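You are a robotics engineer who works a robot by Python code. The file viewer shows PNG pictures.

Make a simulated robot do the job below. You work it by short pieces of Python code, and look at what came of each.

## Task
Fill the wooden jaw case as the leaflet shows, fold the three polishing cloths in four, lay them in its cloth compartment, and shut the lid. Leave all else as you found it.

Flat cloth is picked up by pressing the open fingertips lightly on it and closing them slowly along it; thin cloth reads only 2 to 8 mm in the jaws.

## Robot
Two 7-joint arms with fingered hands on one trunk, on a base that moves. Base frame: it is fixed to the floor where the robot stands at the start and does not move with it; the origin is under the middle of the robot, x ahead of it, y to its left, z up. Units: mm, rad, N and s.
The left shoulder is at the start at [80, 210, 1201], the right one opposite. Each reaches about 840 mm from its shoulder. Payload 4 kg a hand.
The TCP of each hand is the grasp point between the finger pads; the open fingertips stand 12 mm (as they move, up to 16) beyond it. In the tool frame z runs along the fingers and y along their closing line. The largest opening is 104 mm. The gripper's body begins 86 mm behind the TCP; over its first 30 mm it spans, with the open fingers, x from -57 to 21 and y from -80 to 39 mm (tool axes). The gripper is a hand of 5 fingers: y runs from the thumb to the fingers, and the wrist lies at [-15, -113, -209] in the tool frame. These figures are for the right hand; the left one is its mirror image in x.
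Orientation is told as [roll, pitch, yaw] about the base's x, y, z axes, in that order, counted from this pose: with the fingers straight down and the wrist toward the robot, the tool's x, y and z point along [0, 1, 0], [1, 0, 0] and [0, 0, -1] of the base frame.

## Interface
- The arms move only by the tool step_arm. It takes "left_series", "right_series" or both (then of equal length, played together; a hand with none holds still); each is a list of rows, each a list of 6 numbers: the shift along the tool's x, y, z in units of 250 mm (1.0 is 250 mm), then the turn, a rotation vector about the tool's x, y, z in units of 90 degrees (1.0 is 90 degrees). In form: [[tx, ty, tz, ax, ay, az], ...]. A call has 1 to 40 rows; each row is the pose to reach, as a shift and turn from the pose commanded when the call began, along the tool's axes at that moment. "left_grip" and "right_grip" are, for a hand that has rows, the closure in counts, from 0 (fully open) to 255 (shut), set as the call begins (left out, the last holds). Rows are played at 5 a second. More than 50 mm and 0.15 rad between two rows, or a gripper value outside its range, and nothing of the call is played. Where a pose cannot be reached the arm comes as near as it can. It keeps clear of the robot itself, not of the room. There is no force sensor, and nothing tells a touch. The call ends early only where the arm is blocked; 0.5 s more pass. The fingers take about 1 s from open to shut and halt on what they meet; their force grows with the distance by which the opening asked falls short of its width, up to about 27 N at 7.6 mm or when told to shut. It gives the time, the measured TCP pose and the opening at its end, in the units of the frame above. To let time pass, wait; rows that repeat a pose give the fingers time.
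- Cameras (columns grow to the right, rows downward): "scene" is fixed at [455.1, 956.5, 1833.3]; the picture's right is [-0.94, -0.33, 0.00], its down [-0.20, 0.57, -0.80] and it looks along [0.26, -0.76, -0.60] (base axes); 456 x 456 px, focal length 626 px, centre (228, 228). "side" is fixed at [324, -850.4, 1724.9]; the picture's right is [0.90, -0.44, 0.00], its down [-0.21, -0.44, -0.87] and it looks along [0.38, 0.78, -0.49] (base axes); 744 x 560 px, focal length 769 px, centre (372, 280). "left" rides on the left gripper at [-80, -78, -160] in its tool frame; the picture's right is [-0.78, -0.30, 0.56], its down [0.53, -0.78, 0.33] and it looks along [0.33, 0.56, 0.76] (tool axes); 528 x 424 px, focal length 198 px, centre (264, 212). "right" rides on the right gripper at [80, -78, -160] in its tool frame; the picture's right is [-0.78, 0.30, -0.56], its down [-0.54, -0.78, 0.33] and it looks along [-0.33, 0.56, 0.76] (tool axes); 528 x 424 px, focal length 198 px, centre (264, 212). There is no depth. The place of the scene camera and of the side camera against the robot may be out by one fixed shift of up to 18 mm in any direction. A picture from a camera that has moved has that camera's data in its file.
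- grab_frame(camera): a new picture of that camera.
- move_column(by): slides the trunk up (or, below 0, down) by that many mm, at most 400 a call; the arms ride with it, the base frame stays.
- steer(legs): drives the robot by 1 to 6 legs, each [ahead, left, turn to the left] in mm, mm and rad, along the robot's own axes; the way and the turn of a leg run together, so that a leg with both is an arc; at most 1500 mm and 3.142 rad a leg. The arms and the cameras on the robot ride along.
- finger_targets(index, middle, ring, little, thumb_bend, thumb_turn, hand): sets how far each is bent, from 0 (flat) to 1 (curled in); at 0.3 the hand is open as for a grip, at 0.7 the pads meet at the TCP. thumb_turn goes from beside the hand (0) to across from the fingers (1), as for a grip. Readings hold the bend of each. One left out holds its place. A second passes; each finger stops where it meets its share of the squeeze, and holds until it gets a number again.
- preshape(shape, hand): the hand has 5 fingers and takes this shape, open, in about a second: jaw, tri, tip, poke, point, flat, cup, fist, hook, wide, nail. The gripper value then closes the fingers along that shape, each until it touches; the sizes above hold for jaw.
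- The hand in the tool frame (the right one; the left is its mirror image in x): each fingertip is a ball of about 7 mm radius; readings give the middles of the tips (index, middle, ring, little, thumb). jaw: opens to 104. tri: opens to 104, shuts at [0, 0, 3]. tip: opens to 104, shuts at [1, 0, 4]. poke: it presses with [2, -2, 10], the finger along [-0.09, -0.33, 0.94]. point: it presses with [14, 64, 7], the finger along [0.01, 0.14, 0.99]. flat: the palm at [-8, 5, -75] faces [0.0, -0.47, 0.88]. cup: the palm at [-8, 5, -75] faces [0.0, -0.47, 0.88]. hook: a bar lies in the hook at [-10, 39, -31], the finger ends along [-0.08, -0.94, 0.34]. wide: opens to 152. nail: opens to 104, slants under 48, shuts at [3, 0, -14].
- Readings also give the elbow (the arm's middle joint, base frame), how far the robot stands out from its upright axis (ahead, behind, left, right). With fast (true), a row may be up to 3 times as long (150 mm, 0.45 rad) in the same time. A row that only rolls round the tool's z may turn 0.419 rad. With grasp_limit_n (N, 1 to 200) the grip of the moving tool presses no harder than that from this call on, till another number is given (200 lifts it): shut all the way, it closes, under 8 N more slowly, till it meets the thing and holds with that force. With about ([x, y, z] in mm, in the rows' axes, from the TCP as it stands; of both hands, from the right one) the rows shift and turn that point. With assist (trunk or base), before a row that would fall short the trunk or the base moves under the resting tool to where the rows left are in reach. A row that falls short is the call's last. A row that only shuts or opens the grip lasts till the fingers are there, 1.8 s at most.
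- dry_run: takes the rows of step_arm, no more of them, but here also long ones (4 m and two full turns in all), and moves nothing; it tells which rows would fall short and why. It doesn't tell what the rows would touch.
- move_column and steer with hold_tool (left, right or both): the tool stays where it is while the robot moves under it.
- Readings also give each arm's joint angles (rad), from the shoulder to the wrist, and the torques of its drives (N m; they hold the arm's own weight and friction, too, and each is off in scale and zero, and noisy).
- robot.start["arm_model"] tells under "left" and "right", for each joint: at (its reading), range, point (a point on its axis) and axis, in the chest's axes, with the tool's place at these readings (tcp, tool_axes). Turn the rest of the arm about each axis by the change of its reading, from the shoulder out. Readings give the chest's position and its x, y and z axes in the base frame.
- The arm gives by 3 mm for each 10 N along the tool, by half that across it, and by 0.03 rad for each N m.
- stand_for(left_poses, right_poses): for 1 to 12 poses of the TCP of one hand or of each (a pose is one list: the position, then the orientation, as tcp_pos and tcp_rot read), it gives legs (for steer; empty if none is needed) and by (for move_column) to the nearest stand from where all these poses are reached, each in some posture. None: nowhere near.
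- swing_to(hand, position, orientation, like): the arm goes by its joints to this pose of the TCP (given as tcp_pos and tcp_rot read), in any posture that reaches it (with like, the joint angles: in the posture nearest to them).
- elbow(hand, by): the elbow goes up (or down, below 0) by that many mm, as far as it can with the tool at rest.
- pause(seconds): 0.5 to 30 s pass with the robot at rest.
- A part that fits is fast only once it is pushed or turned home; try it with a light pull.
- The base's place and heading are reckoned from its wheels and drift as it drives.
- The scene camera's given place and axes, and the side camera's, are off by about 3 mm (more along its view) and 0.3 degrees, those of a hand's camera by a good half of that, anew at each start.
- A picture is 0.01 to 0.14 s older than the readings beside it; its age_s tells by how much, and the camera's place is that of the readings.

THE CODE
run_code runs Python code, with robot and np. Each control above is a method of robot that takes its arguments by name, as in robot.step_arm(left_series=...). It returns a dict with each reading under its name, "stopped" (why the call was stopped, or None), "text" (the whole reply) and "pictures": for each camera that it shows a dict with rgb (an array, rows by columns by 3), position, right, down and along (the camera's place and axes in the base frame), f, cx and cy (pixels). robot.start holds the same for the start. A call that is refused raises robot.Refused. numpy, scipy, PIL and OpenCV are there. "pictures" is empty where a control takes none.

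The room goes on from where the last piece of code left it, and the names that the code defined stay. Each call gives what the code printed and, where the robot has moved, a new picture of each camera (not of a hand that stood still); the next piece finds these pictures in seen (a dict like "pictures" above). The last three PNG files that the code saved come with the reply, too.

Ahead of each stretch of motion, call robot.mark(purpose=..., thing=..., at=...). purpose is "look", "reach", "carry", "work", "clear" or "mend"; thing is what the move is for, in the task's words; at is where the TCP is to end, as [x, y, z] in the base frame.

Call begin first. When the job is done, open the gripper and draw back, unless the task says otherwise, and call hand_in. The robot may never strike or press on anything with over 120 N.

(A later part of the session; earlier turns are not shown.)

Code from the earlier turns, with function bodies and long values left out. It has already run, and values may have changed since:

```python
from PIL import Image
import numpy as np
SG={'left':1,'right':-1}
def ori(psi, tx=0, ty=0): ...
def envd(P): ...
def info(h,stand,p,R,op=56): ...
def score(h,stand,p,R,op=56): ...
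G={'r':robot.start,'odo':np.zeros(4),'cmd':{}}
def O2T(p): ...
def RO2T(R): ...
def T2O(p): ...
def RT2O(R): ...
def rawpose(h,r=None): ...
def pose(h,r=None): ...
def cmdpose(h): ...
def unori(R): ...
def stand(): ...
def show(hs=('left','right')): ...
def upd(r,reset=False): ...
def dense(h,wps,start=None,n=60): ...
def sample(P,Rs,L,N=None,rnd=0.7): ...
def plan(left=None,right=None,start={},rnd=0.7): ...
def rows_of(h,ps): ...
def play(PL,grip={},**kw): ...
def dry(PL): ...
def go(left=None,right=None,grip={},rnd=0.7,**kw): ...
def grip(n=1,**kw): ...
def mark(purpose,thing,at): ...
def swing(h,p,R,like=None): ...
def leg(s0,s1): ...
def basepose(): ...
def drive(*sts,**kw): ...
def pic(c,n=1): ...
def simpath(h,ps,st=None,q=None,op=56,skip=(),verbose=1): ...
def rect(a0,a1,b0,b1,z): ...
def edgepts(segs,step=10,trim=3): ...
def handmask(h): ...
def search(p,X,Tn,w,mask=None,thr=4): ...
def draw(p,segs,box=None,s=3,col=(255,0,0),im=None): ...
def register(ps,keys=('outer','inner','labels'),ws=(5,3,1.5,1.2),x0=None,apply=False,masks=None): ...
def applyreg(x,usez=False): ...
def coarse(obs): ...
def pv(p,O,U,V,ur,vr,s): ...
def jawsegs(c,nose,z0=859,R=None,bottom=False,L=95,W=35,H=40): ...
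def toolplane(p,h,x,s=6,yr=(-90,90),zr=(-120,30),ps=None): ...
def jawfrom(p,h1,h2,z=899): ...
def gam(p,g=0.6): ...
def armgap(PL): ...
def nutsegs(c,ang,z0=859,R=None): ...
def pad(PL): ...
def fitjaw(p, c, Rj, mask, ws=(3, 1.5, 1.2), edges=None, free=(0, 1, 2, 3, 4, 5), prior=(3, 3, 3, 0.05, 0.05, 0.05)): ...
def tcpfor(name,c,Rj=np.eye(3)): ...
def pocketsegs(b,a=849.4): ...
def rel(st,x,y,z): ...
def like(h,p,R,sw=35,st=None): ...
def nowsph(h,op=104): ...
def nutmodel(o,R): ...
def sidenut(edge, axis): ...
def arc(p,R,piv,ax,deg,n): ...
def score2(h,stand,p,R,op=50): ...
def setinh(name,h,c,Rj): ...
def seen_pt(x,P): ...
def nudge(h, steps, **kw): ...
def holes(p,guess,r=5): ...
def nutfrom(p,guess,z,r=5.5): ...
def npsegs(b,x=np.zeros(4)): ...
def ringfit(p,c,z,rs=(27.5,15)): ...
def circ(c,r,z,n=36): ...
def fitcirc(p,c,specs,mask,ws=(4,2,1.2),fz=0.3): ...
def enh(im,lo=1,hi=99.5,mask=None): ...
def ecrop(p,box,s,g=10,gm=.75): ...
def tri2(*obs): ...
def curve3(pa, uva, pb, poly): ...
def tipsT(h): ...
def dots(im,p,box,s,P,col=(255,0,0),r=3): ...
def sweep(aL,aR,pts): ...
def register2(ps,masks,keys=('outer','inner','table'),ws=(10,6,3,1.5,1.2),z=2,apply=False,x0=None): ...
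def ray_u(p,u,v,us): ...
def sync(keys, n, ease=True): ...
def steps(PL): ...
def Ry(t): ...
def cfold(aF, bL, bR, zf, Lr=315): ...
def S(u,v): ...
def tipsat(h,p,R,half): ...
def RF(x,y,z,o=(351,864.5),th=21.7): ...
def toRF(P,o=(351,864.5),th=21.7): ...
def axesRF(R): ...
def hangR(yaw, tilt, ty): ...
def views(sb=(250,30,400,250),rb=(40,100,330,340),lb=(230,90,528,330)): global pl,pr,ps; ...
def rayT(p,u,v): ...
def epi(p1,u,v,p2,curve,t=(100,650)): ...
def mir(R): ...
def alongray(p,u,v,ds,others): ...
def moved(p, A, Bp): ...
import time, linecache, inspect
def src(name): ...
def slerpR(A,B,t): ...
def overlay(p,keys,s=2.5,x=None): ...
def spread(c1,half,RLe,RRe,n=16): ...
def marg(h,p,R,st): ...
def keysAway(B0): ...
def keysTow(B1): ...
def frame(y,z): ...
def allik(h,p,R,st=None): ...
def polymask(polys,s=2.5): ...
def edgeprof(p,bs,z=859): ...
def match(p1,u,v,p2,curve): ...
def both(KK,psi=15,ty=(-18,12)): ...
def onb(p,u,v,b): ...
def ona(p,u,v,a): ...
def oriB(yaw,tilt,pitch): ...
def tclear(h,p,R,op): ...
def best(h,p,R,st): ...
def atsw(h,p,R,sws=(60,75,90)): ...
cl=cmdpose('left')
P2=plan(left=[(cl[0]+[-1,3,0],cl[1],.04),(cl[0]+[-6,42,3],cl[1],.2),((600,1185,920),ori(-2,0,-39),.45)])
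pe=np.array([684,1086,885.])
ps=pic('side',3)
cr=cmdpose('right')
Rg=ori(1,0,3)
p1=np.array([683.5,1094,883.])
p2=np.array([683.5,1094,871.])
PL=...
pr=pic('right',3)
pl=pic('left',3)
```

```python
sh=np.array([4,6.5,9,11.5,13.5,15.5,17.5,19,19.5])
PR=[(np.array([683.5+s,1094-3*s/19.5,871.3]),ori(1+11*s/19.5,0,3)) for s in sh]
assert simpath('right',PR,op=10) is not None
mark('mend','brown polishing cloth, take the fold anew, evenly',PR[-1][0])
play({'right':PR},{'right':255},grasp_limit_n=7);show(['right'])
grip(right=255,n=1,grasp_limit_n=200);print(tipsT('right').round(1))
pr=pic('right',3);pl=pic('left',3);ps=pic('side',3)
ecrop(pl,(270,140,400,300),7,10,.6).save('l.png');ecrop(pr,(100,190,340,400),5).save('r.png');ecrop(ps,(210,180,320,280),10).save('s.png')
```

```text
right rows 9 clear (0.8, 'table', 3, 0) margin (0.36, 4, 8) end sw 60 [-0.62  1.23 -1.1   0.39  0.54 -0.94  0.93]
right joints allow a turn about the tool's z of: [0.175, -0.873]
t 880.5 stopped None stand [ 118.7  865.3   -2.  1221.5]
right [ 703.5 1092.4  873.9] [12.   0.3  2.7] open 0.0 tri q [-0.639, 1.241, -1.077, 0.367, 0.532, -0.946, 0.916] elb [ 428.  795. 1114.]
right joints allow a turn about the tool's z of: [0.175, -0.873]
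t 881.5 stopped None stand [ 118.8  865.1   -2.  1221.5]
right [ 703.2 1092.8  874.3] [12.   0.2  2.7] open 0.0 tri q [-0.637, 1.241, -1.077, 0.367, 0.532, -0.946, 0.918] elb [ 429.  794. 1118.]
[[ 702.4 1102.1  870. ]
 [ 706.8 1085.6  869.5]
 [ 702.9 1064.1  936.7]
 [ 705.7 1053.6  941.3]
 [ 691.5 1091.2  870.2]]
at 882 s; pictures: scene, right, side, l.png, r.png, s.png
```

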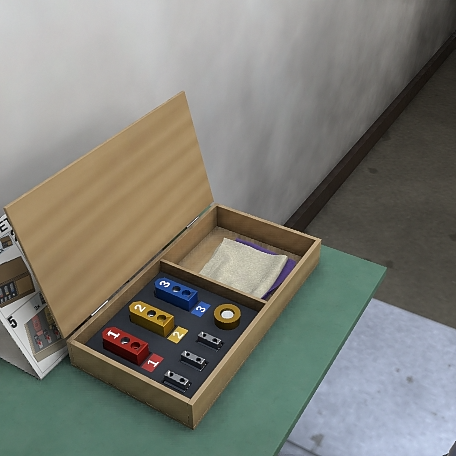

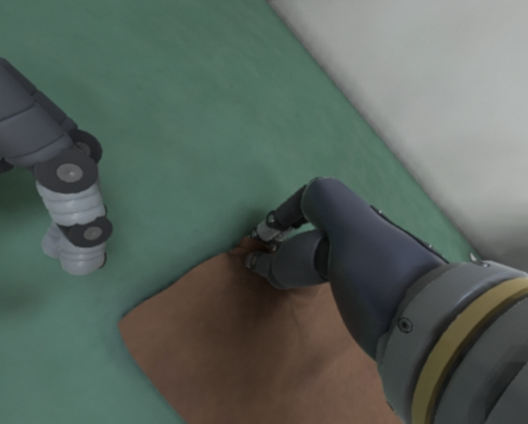

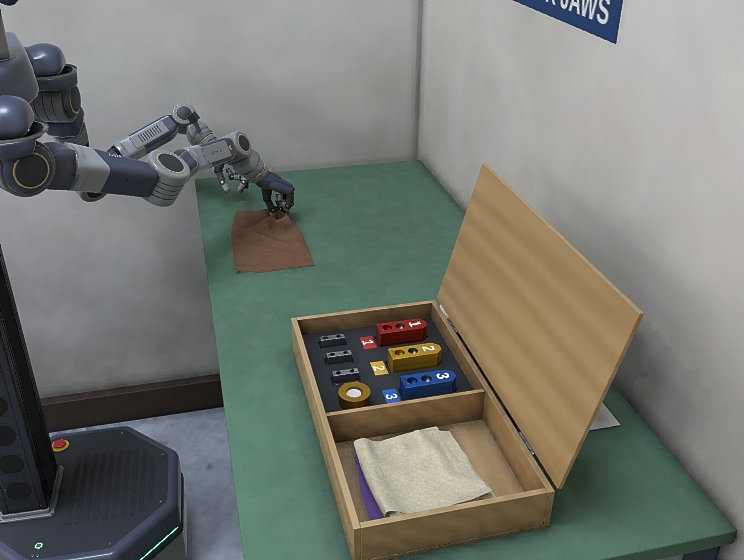

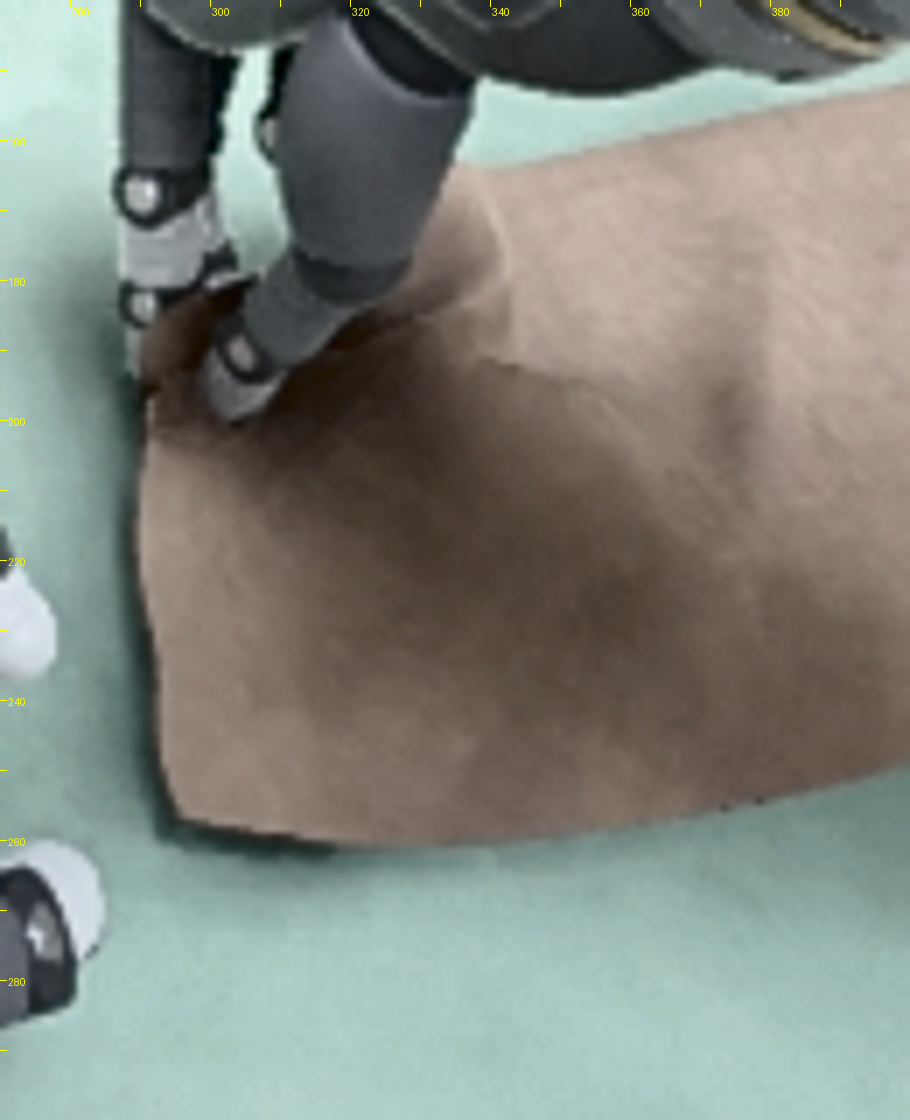

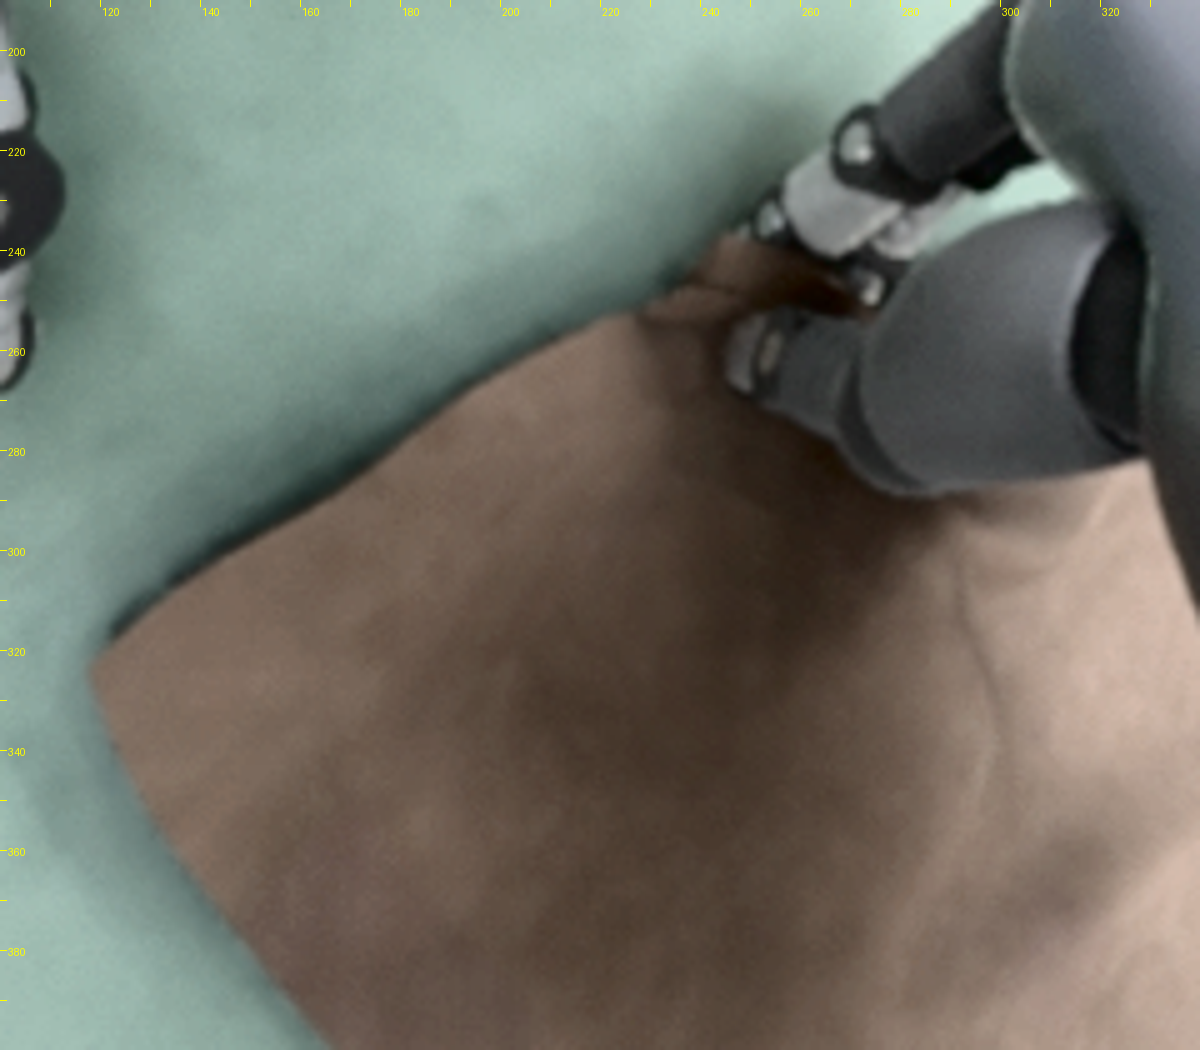

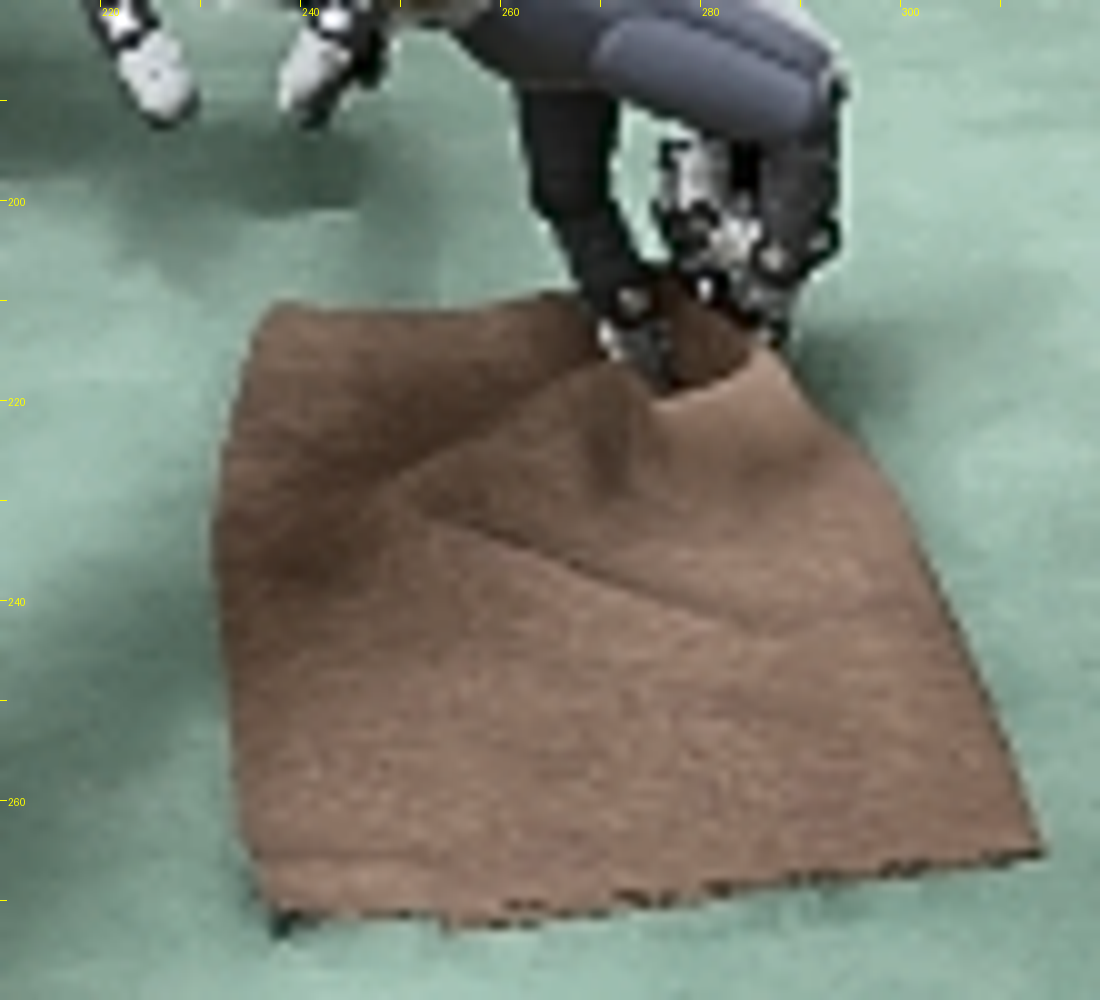

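```python
cr=cmdpose('right');cl=cmdpose('left')
Rk=[((702,1086,905),ori(11,-1,4)),((698,1062,962),ori(9,-3,5)),((692,1022,1022),ori(6,-5,7)),((686,985,1070),ori(3,-6,8))]
Lk=[((600,1183,921),ori(-2,0,-39)),((603,1170,935),ori(0,0,-41)),((612,1150,955),ori(2,0,-43)),((625,1130,975),ori(5,0,-45))]
PL=sync({'right':[cr]+Rk,'left':[cl]+Lk},14)
print(armgap(PL));steps(PL)
for h in PL:simpath(h,PL[h],op=20)
mark('work','brown polishing cloth, lift the end of the fold',(686,985,1070))
play(PL,{'left':160});show();time.sleep(2.5)
pr=pic('right',3);pl=pic('left',3);ps=pic('side',3)
ecrop(pl,(240,60,440,310),5,10,.6).save('l.png');ecrop(pr,(140,200,340,400),6).save('r.png');ecrop(ps,(200,130,340,320),6).save('s.png')
```

```text
[65, 69, 75, 76, 75, 76, 79, 86, 94, 102, 109, 114, 119, 123]
right max mm 26.1 max rad 0.027
left max mm 10.5 max rad 0.019
right rows 14 clear (5.7, 'table', 3, 0) margin (0.39, 4, 0) end sw 60 [-0.15  1.35 -1.09  1.26  0.54 -1.51  1.14]
left rows 14 clear (44.5, 'table', 3, 1) margin (0.5, 1, 5) end sw 27 [ 1.29  0.6  -0.88  1.67  1.23 -1.35  0.22]
left joints allow a turn about the tool's z of: [1.571, -2.967] | right joints allow a turn about the tool's z of: [0.698, -1.396] | stopped in row 9 (right hand): the arm was blocked; the commanded pose is now the measured one
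STOPPED stopped in row 9 (right hand): the arm was blocked; the commanded pose is now the measured one
t 883.8 stopped stopped in row 9 (right hand): the arm was blocked; the commanded pose is now the measured one stand [ 119.1  865.5   -2.  1221.5]
left [ 601.7 1172.3  934.4] [ -0.2   0.1 -41. ] open 37.3 tri q [1.335, 0.578, -0.824, 1.548, 1.25, -1.457, -0.051] elb [ 230. 1219.  961.]
right [ 700.4 1068.   955.5] [ 9.3 -2.6  4.3] open 0.0 tri q [-0.436, 1.271, -1.115, 0.78, 0.499, -1.196, 1.037] elb [ 455.  744. 1122.]
at 884 s; pictures: scene, right, left, side, l.png, r.png, s.png
```

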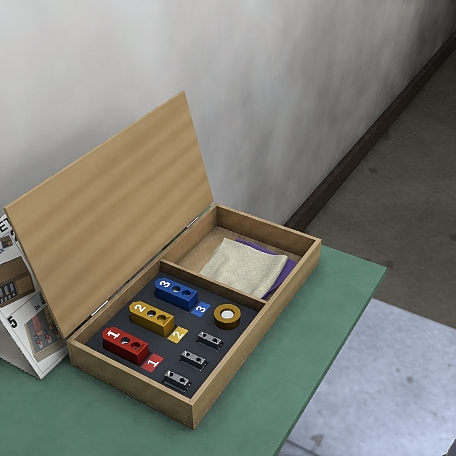

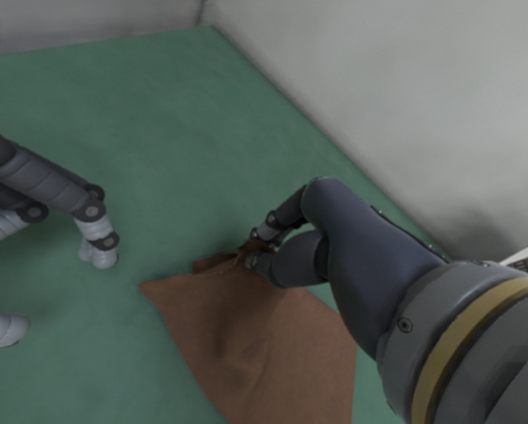

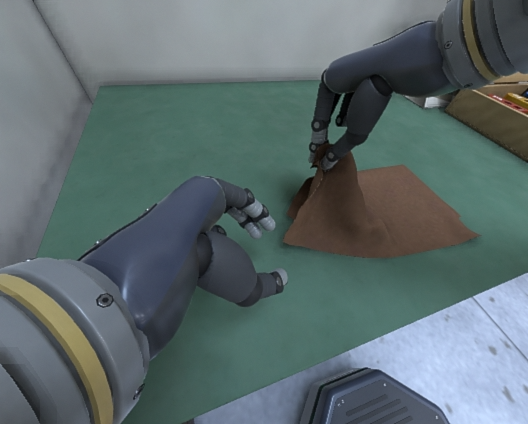

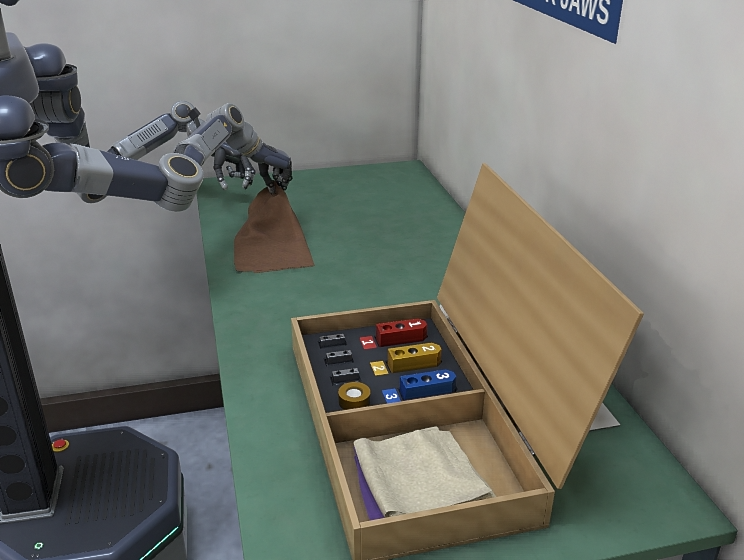

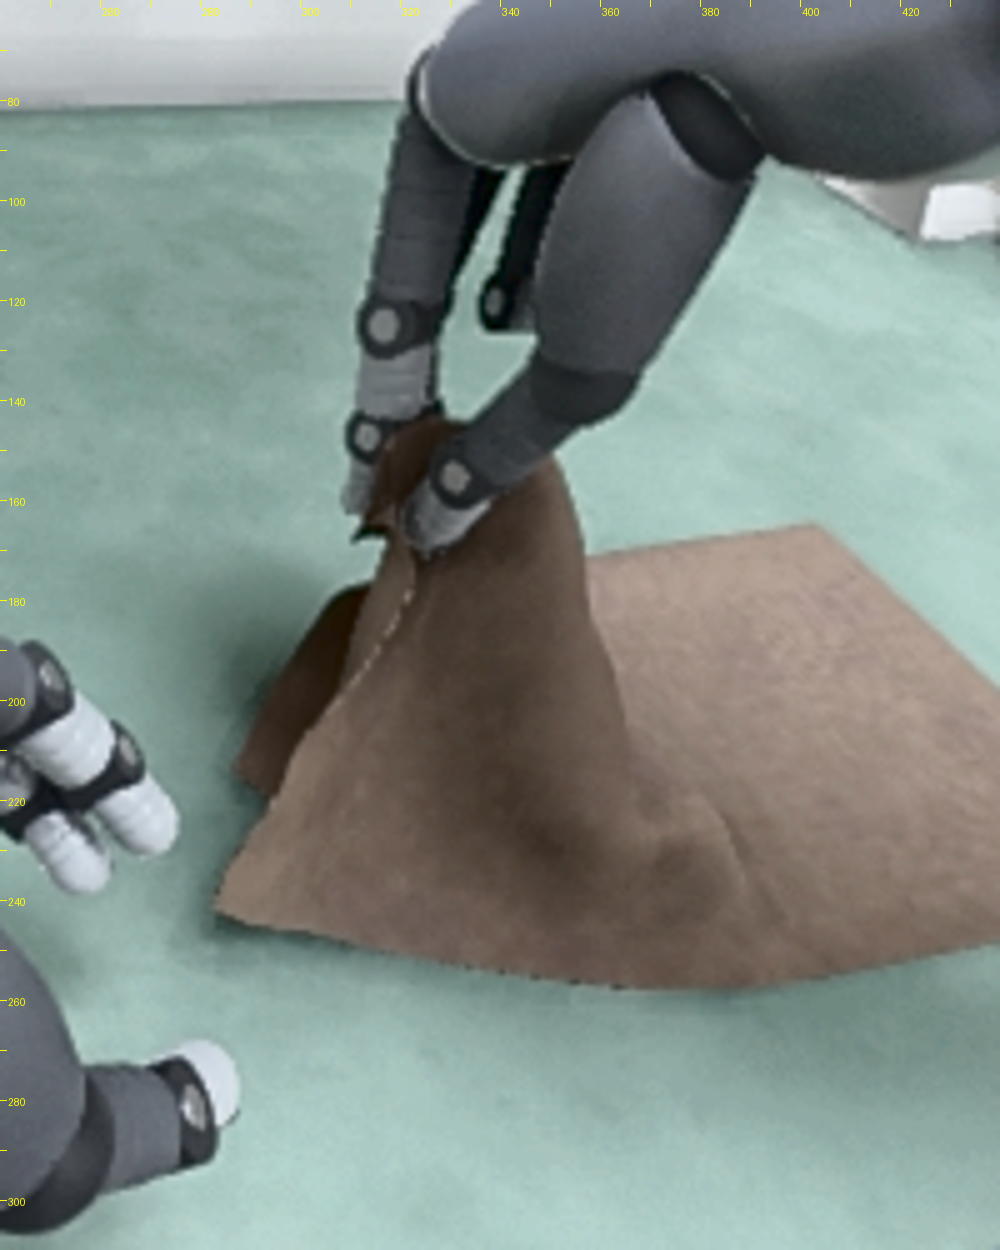

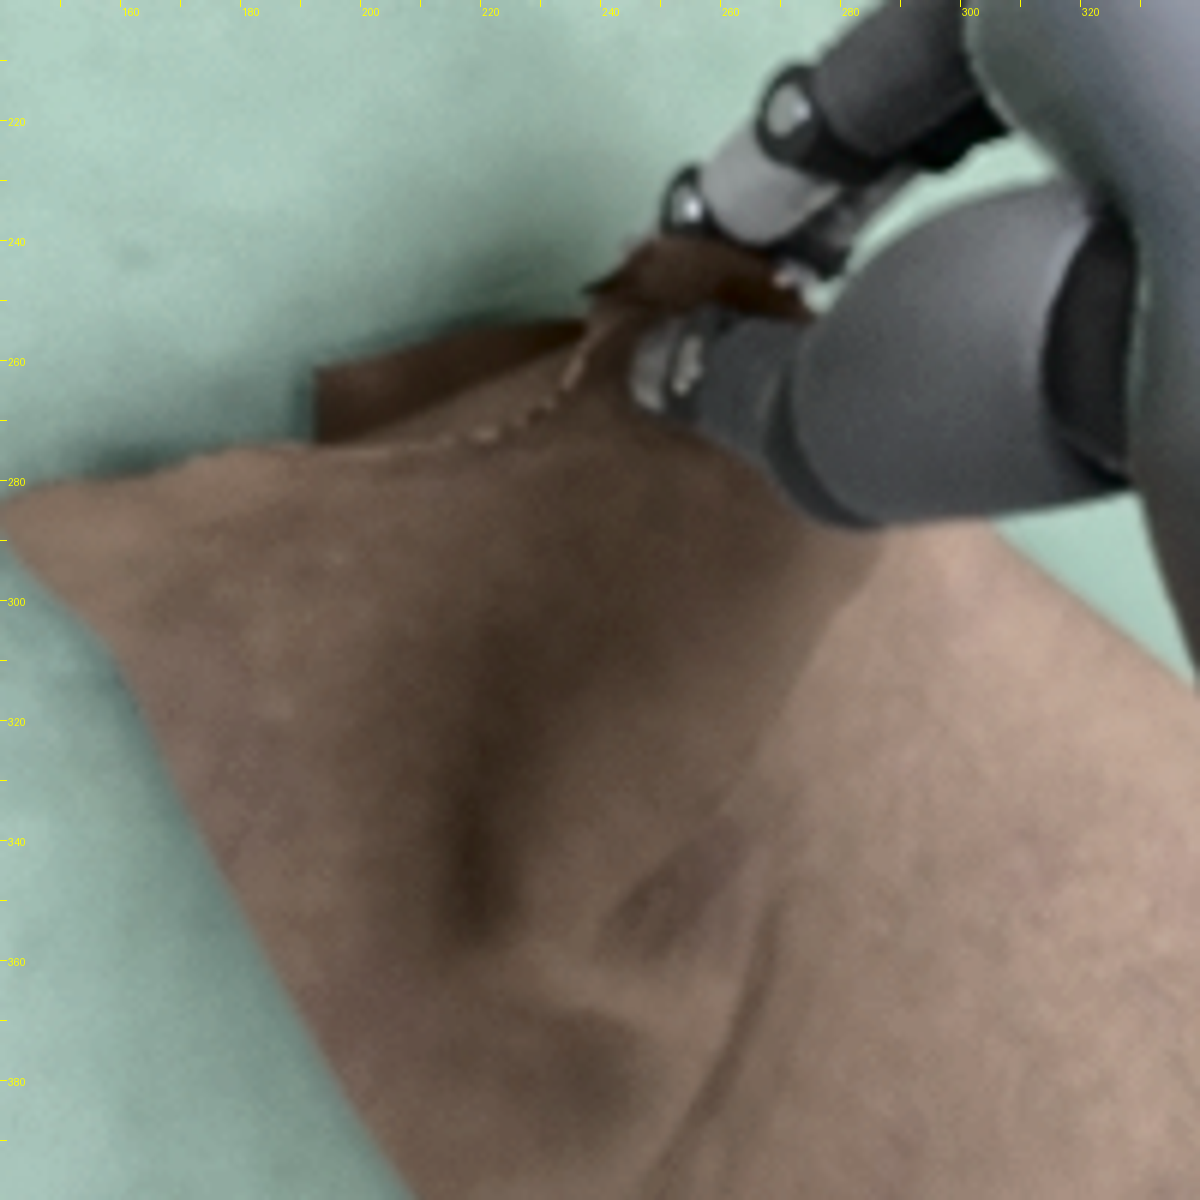

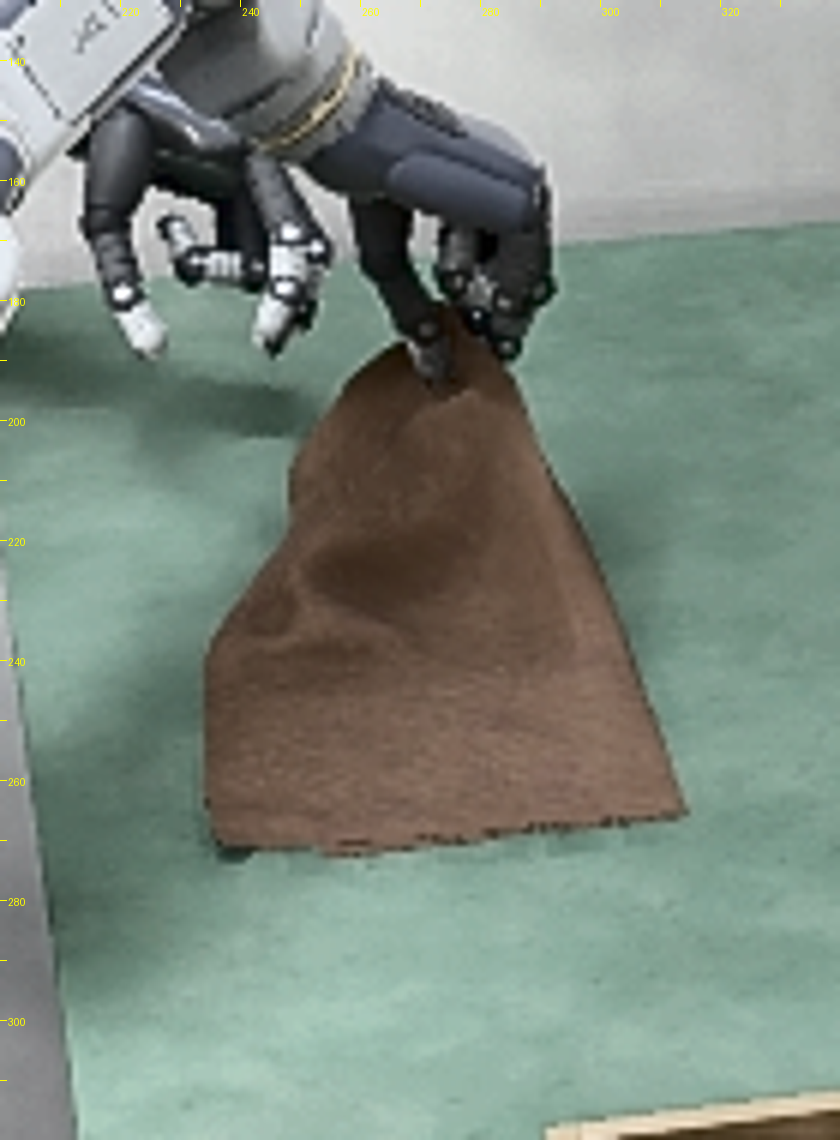

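```python
Dc=tri2((pl,283,242),(pr,139,285));Ac=tri2((pl,287,214),(pr,192,261.5))
P0=tipsT('right')[[0,1,4]].mean(0);print(P0,np.linalg.norm(Dc-P0),np.linalg.norm(Ac-P0),np.linalg.norm(Dc-Ac))
print([l for l in G['r']['text'].split('\n') if 'torque' in l or 'stopp' in l or 'back' in l])
print(armgap({h:[pose(h)[:2]] for h in SG}))
Image.fromarray(gam(pl,.7)['rgb']).resize((1320,1060),Image.BICUBIC).save('l.png');ecrop(ps,(0,40,330,300),4).save('s.png')
```

```text
[ 630.5 1136.   881.4] miss [0.0, 0.0]
[ 680.8 1108.1  868.3] miss [0.4, 0.4]
[ 697.383 1068.85   951.355] 117.74659647248089 93.3956742506573 58.943539712062204
['left_joint torques: [-0.56, 8.09, 2.26, 3.06, 0.83, 0.42, 0.1]', 'right_joint torques: [0.23, 15.65, 3.04, 3.08, -0.67, 0.46, 0.01]', 'stopped in row 9 (right hand): the arm was blocked; the commanded pose is now the measured one']
[77]
at 884 s; pictures: l.png, s.png
```

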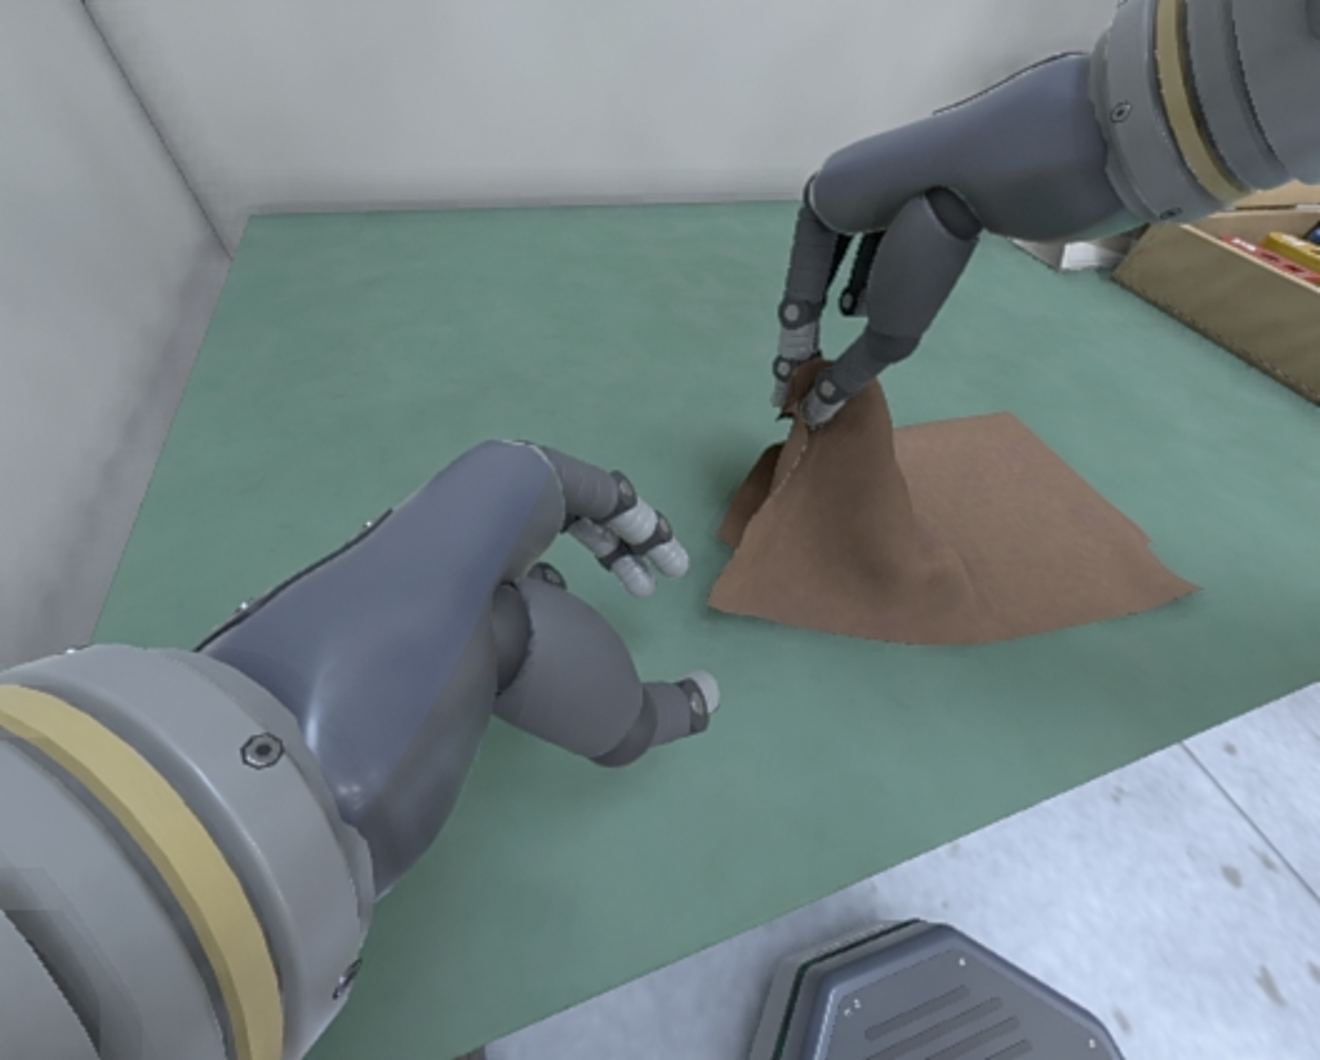

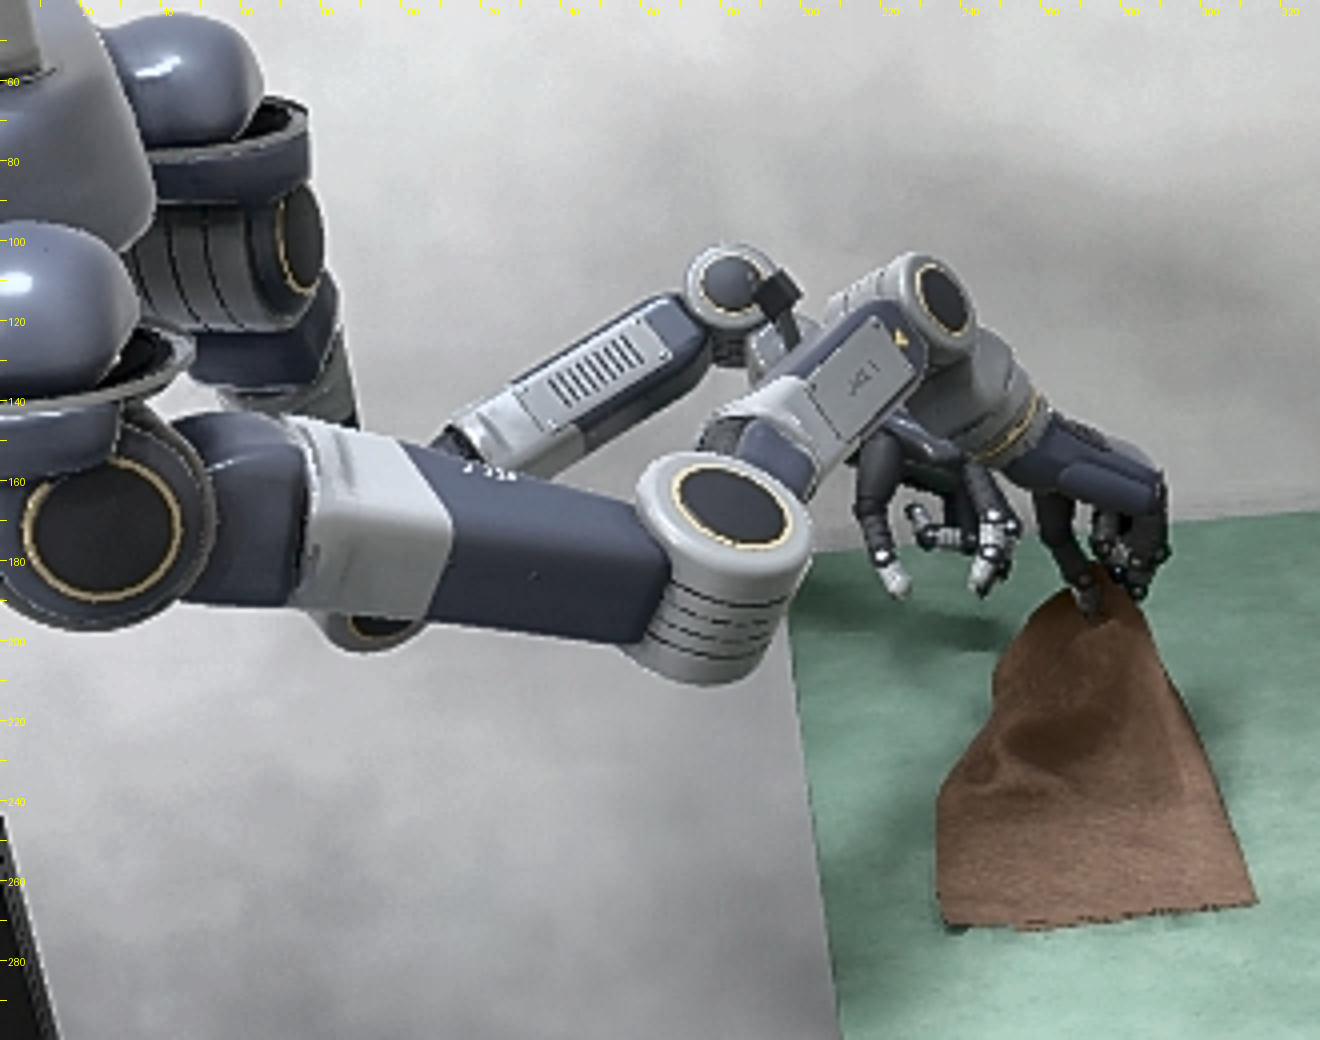

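```python
cr=cmdpose('right');cl=cmdpose('left')
Rk=[((696,1040,995),ori(7,-4,6)),((691,1015,1030),ori(5,-5,7)),((686,995,1058),ori(3,-6,8))]
Lk=[((606,1160,946),ori(1,0,-42)),((615,1145,960),ori(3,0,-43.5)),((625,1135,972),ori(5,0,-45))]
PL=sync({'right':[cr]+Rk,'left':[cl]+Lk},10)
print(armgap(PL));steps(PL)
play(PL);show();time.sleep(2.5)
pr=pic('right',3);pl=pic('left',3);ps=pic('side',3)
ecrop(pl,(240,60,440,310),5,10,.6).save('l.png');ecrop(pr,(140,200,340,400),6).save('r.png');ecrop(ps,(200,130,340,320),6).save('s.png')
```

```text
[79, 83, 88, 93, 97, 101, 105, 108, 112, 114]
right max mm 16.7 max rad 0.018
left max mm 8.5 max rad 0.016
left joints allow a turn about the tool's z of: [1.92, -2.967] | right joints allow a turn about the tool's z of: [1.222, -2.094]
t 886.5 stopped None stand [ 118.7  862.8   -2.  1220.9]
left [ 625.4 1133.1  972.7] [  4.5  -0.3 -44.8] open 37.3 tri q [1.25, 0.576, -0.806, 1.656, 1.203, -1.391, 0.188] elb [ 245. 1214.  961.]
right [ 685.4  996.  1057.8] [ 3.1 -5.8  8.2] open 0.0 tri q [-0.19, 1.312, -1.056, 1.23, 0.494, -1.501, 1.133] elb [ 474.  678. 1133.]
at 887 s; pictures: scene, right, left, side, l.png, r.png, s.png
```

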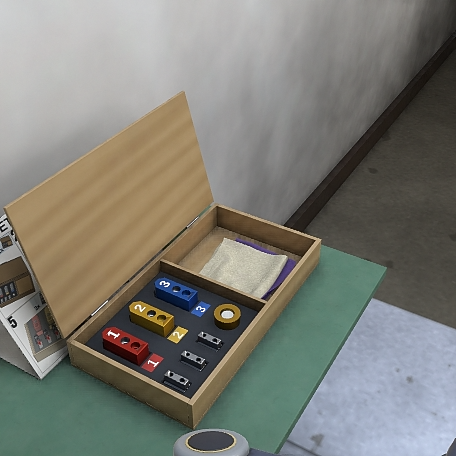

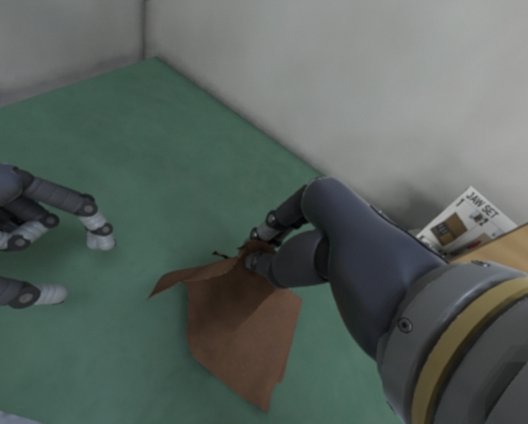

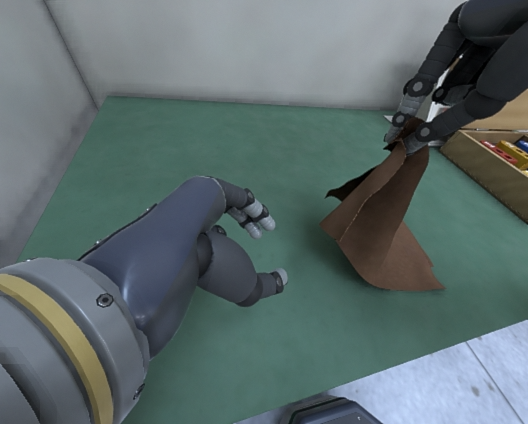

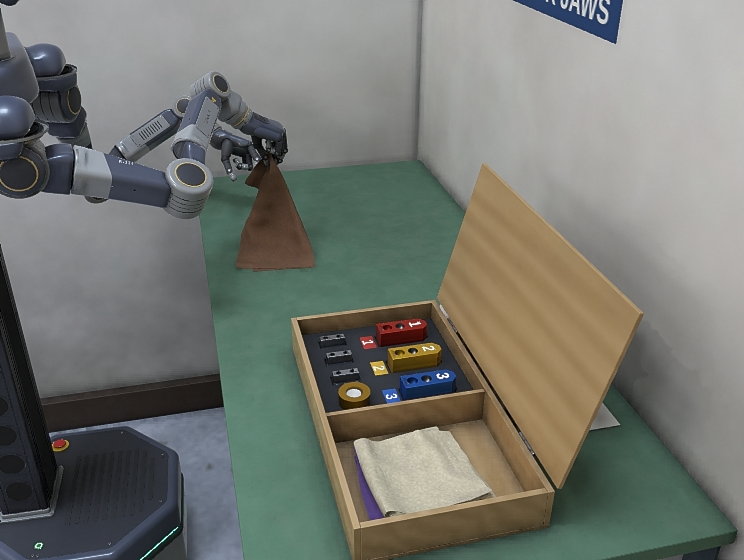

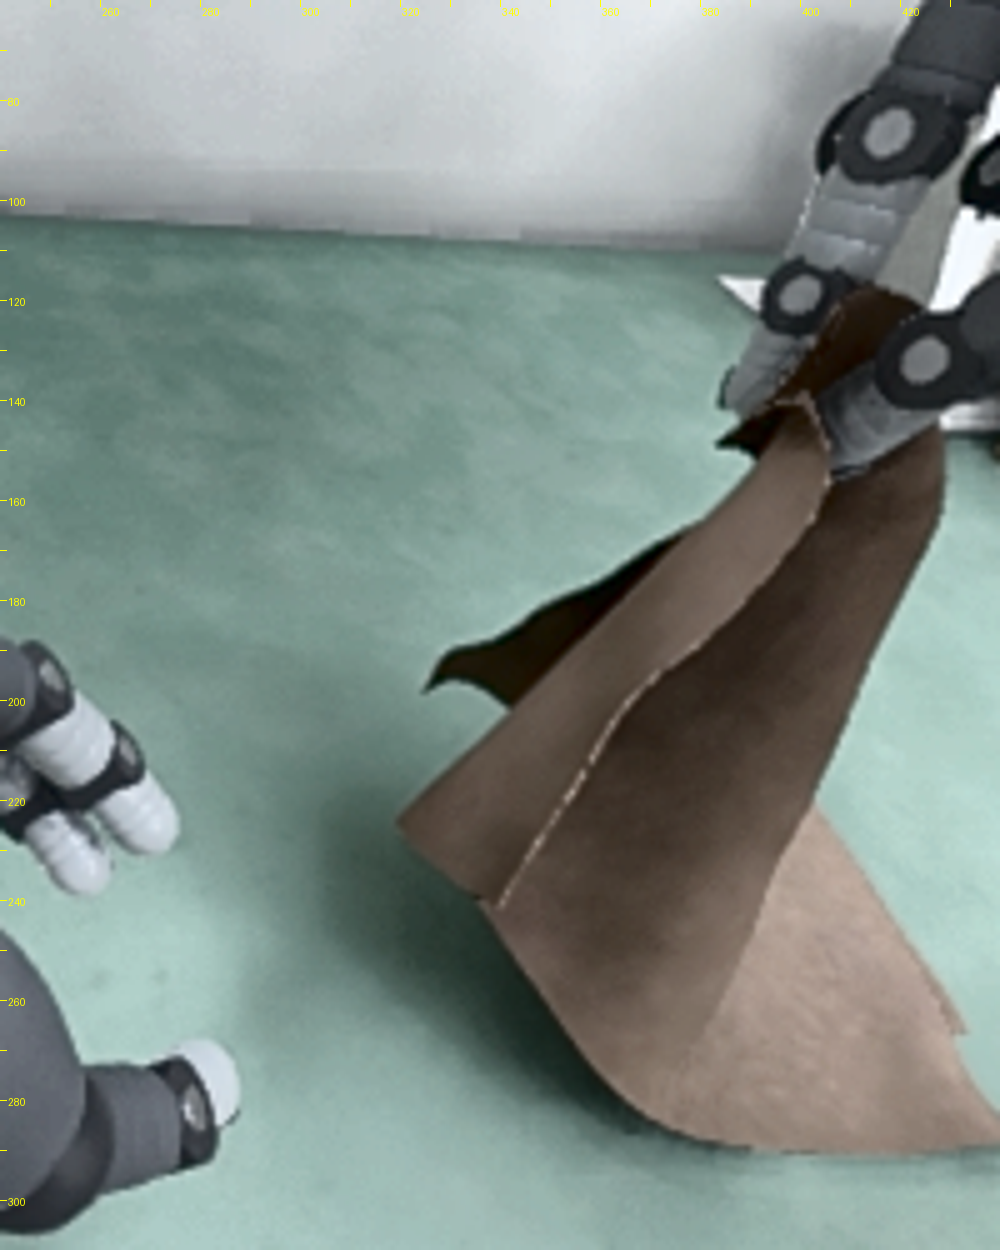

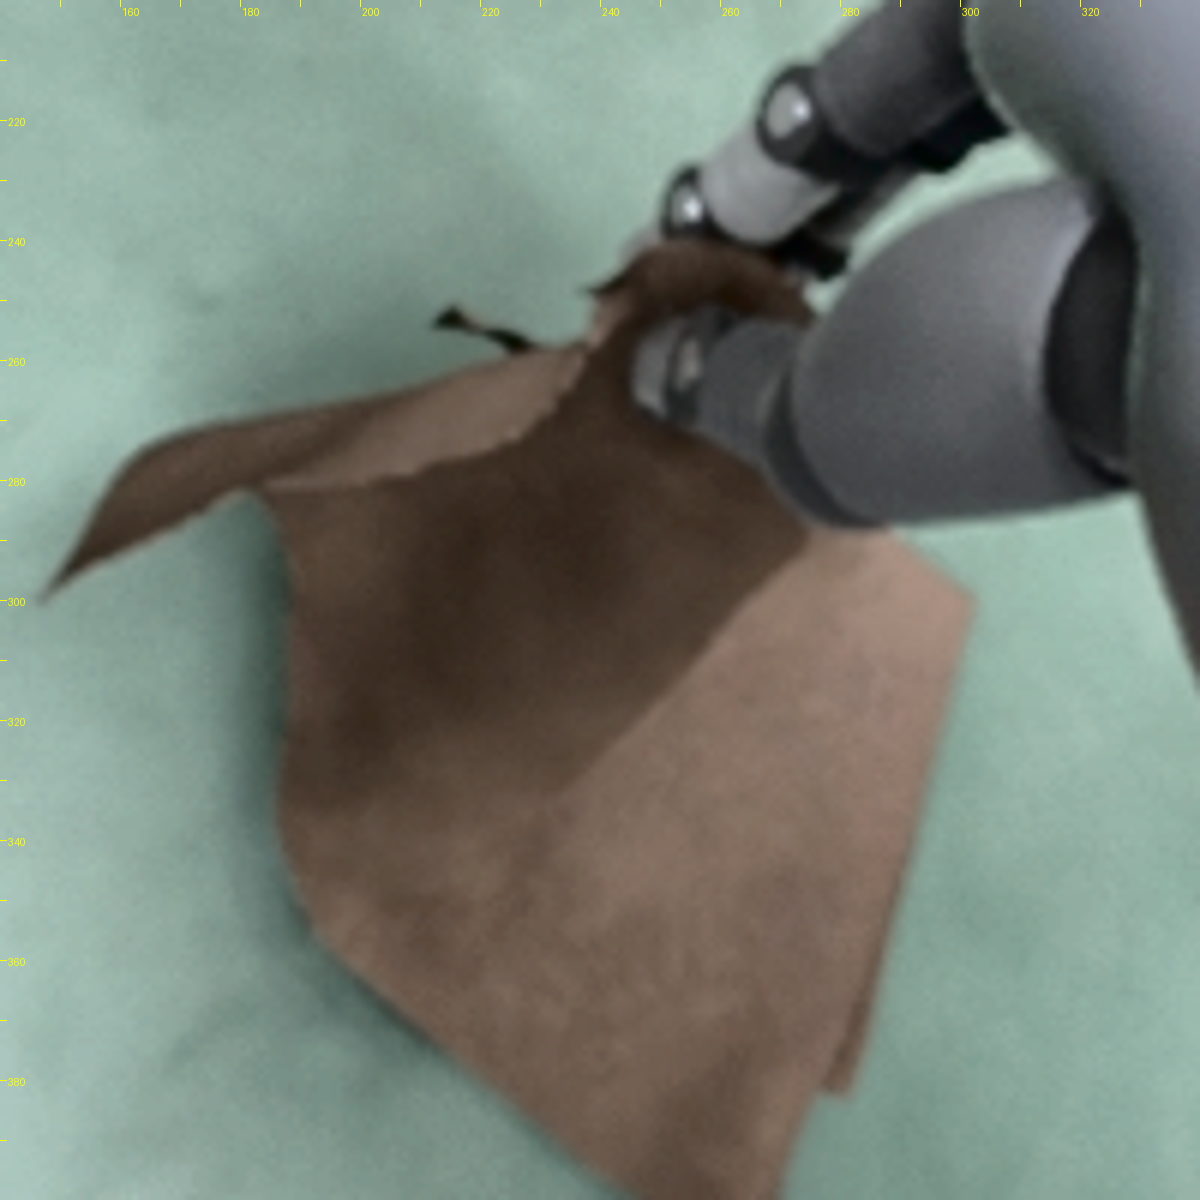

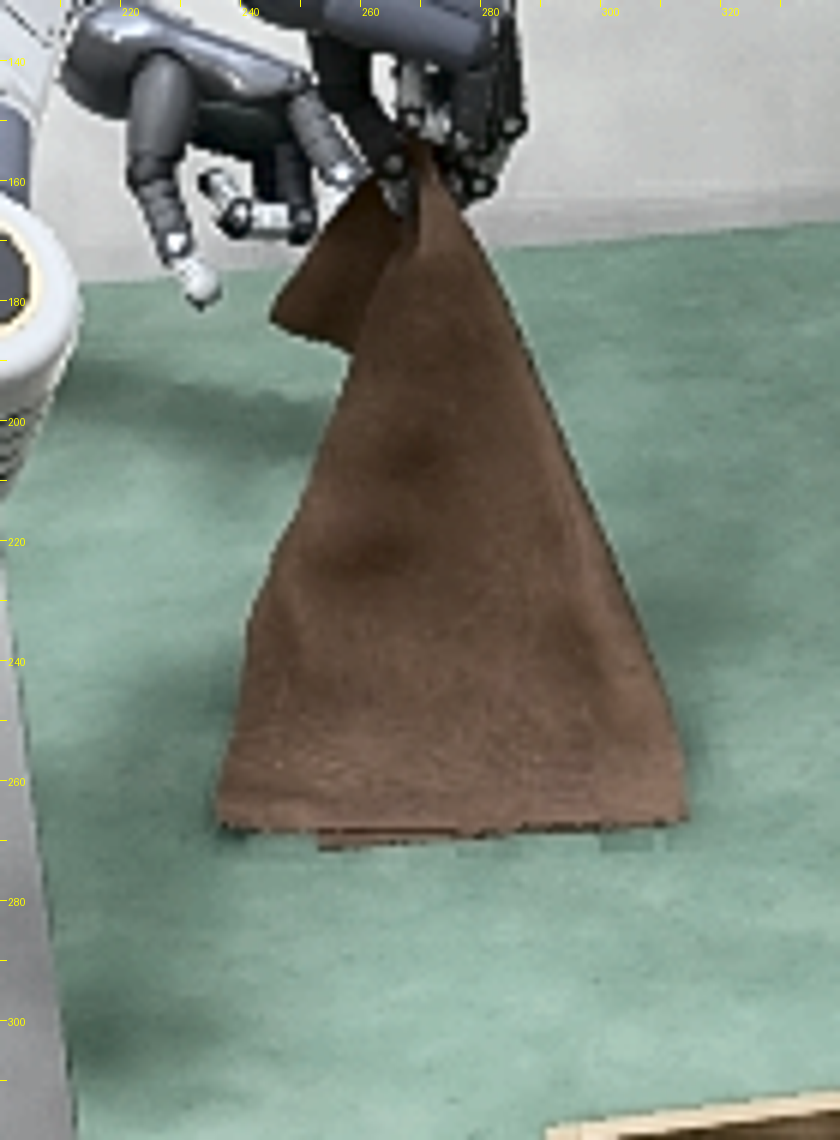

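```python
Dc=tri2((pl,339.5,241.5),(pr,146.5,300),(ps,245,183));Ac=tri2((pl,324.5,198),(pr,212,254))
P0=tipsT('right')[[0,1,4]].mean(0);print(P0,np.linalg.norm(Dc-P0),np.linalg.norm(Ac-P0),np.linalg.norm(Dc-Ac))
print('D bend',match(pl,319.5,225,pr,[(146.5,300),(160,280),(166,273),(180,269),(200,266),(215,262)]),match(pl,319.5,225,pr,[(146.5,300),(165,289),(181,281),(186,284),(189,295)]))
for u,v in[(350,225),(362,204),(375,192),(390,178),(402,165),(406,155)]:print('D hem',(u,v),match(pl,u,v,pr,[(146.5,300),(160,286),(183,281),(200,280),(215,277),(228,271),(236,260)]))
for u,v in[(330,190),(345,183),(360,176),(378,165)]:print('A hem',(u,v),match(pl,u,v,pr,[(212,254),(215,251),(220,254),(228,257),(238,256),(246,250)]))
ecrop(pl,(310,110,440,260),8,5,.45).save('l.png');ecrop(pr,(140,230,260,310),10,5,.5).save('r.png')
```

```text
[ 619.2 1062.   983.8] miss [1.8, 2.4, 1.9]
[ 708.3 1022.3  943. ] miss [1.7, 1.7]
[ 682.846  997.307 1053.625] 114.51276904469543 116.21684165778163 105.69203894573616
D bend [array([ 661., 1055.,  950.])] ('min', np.float64(12.3), array([ 664., 1043.,  935.]))
D hem (350, 225) [array([ 627., 1057., 1000.])]
D hem (362, 204) [array([ 657., 1019.,  991.])]
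D hem (375, 192) [array([ 659., 1013., 1009.])]
D hem (390, 178) [array([ 657., 1012., 1031.])]
D hem (402, 165) [array([ 657., 1011., 1047.])]
D hem (406, 155) [array([ 660., 1011., 1056.])]
A hem (330, 190) ('min', np.float64(2.8), array([765., 966., 898.]))
A hem (345, 183) [array([731., 981., 951.])]
A hem (360, 176) [array([ 675., 1028., 1018.]), array([ 682., 1020., 1012.]), array([704., 994., 990.])]
A hem (378, 165) [array([ 671., 1020., 1035.]), array([ 684., 1003., 1024.])]
at 887 s; pictures: l.png, r.png
```

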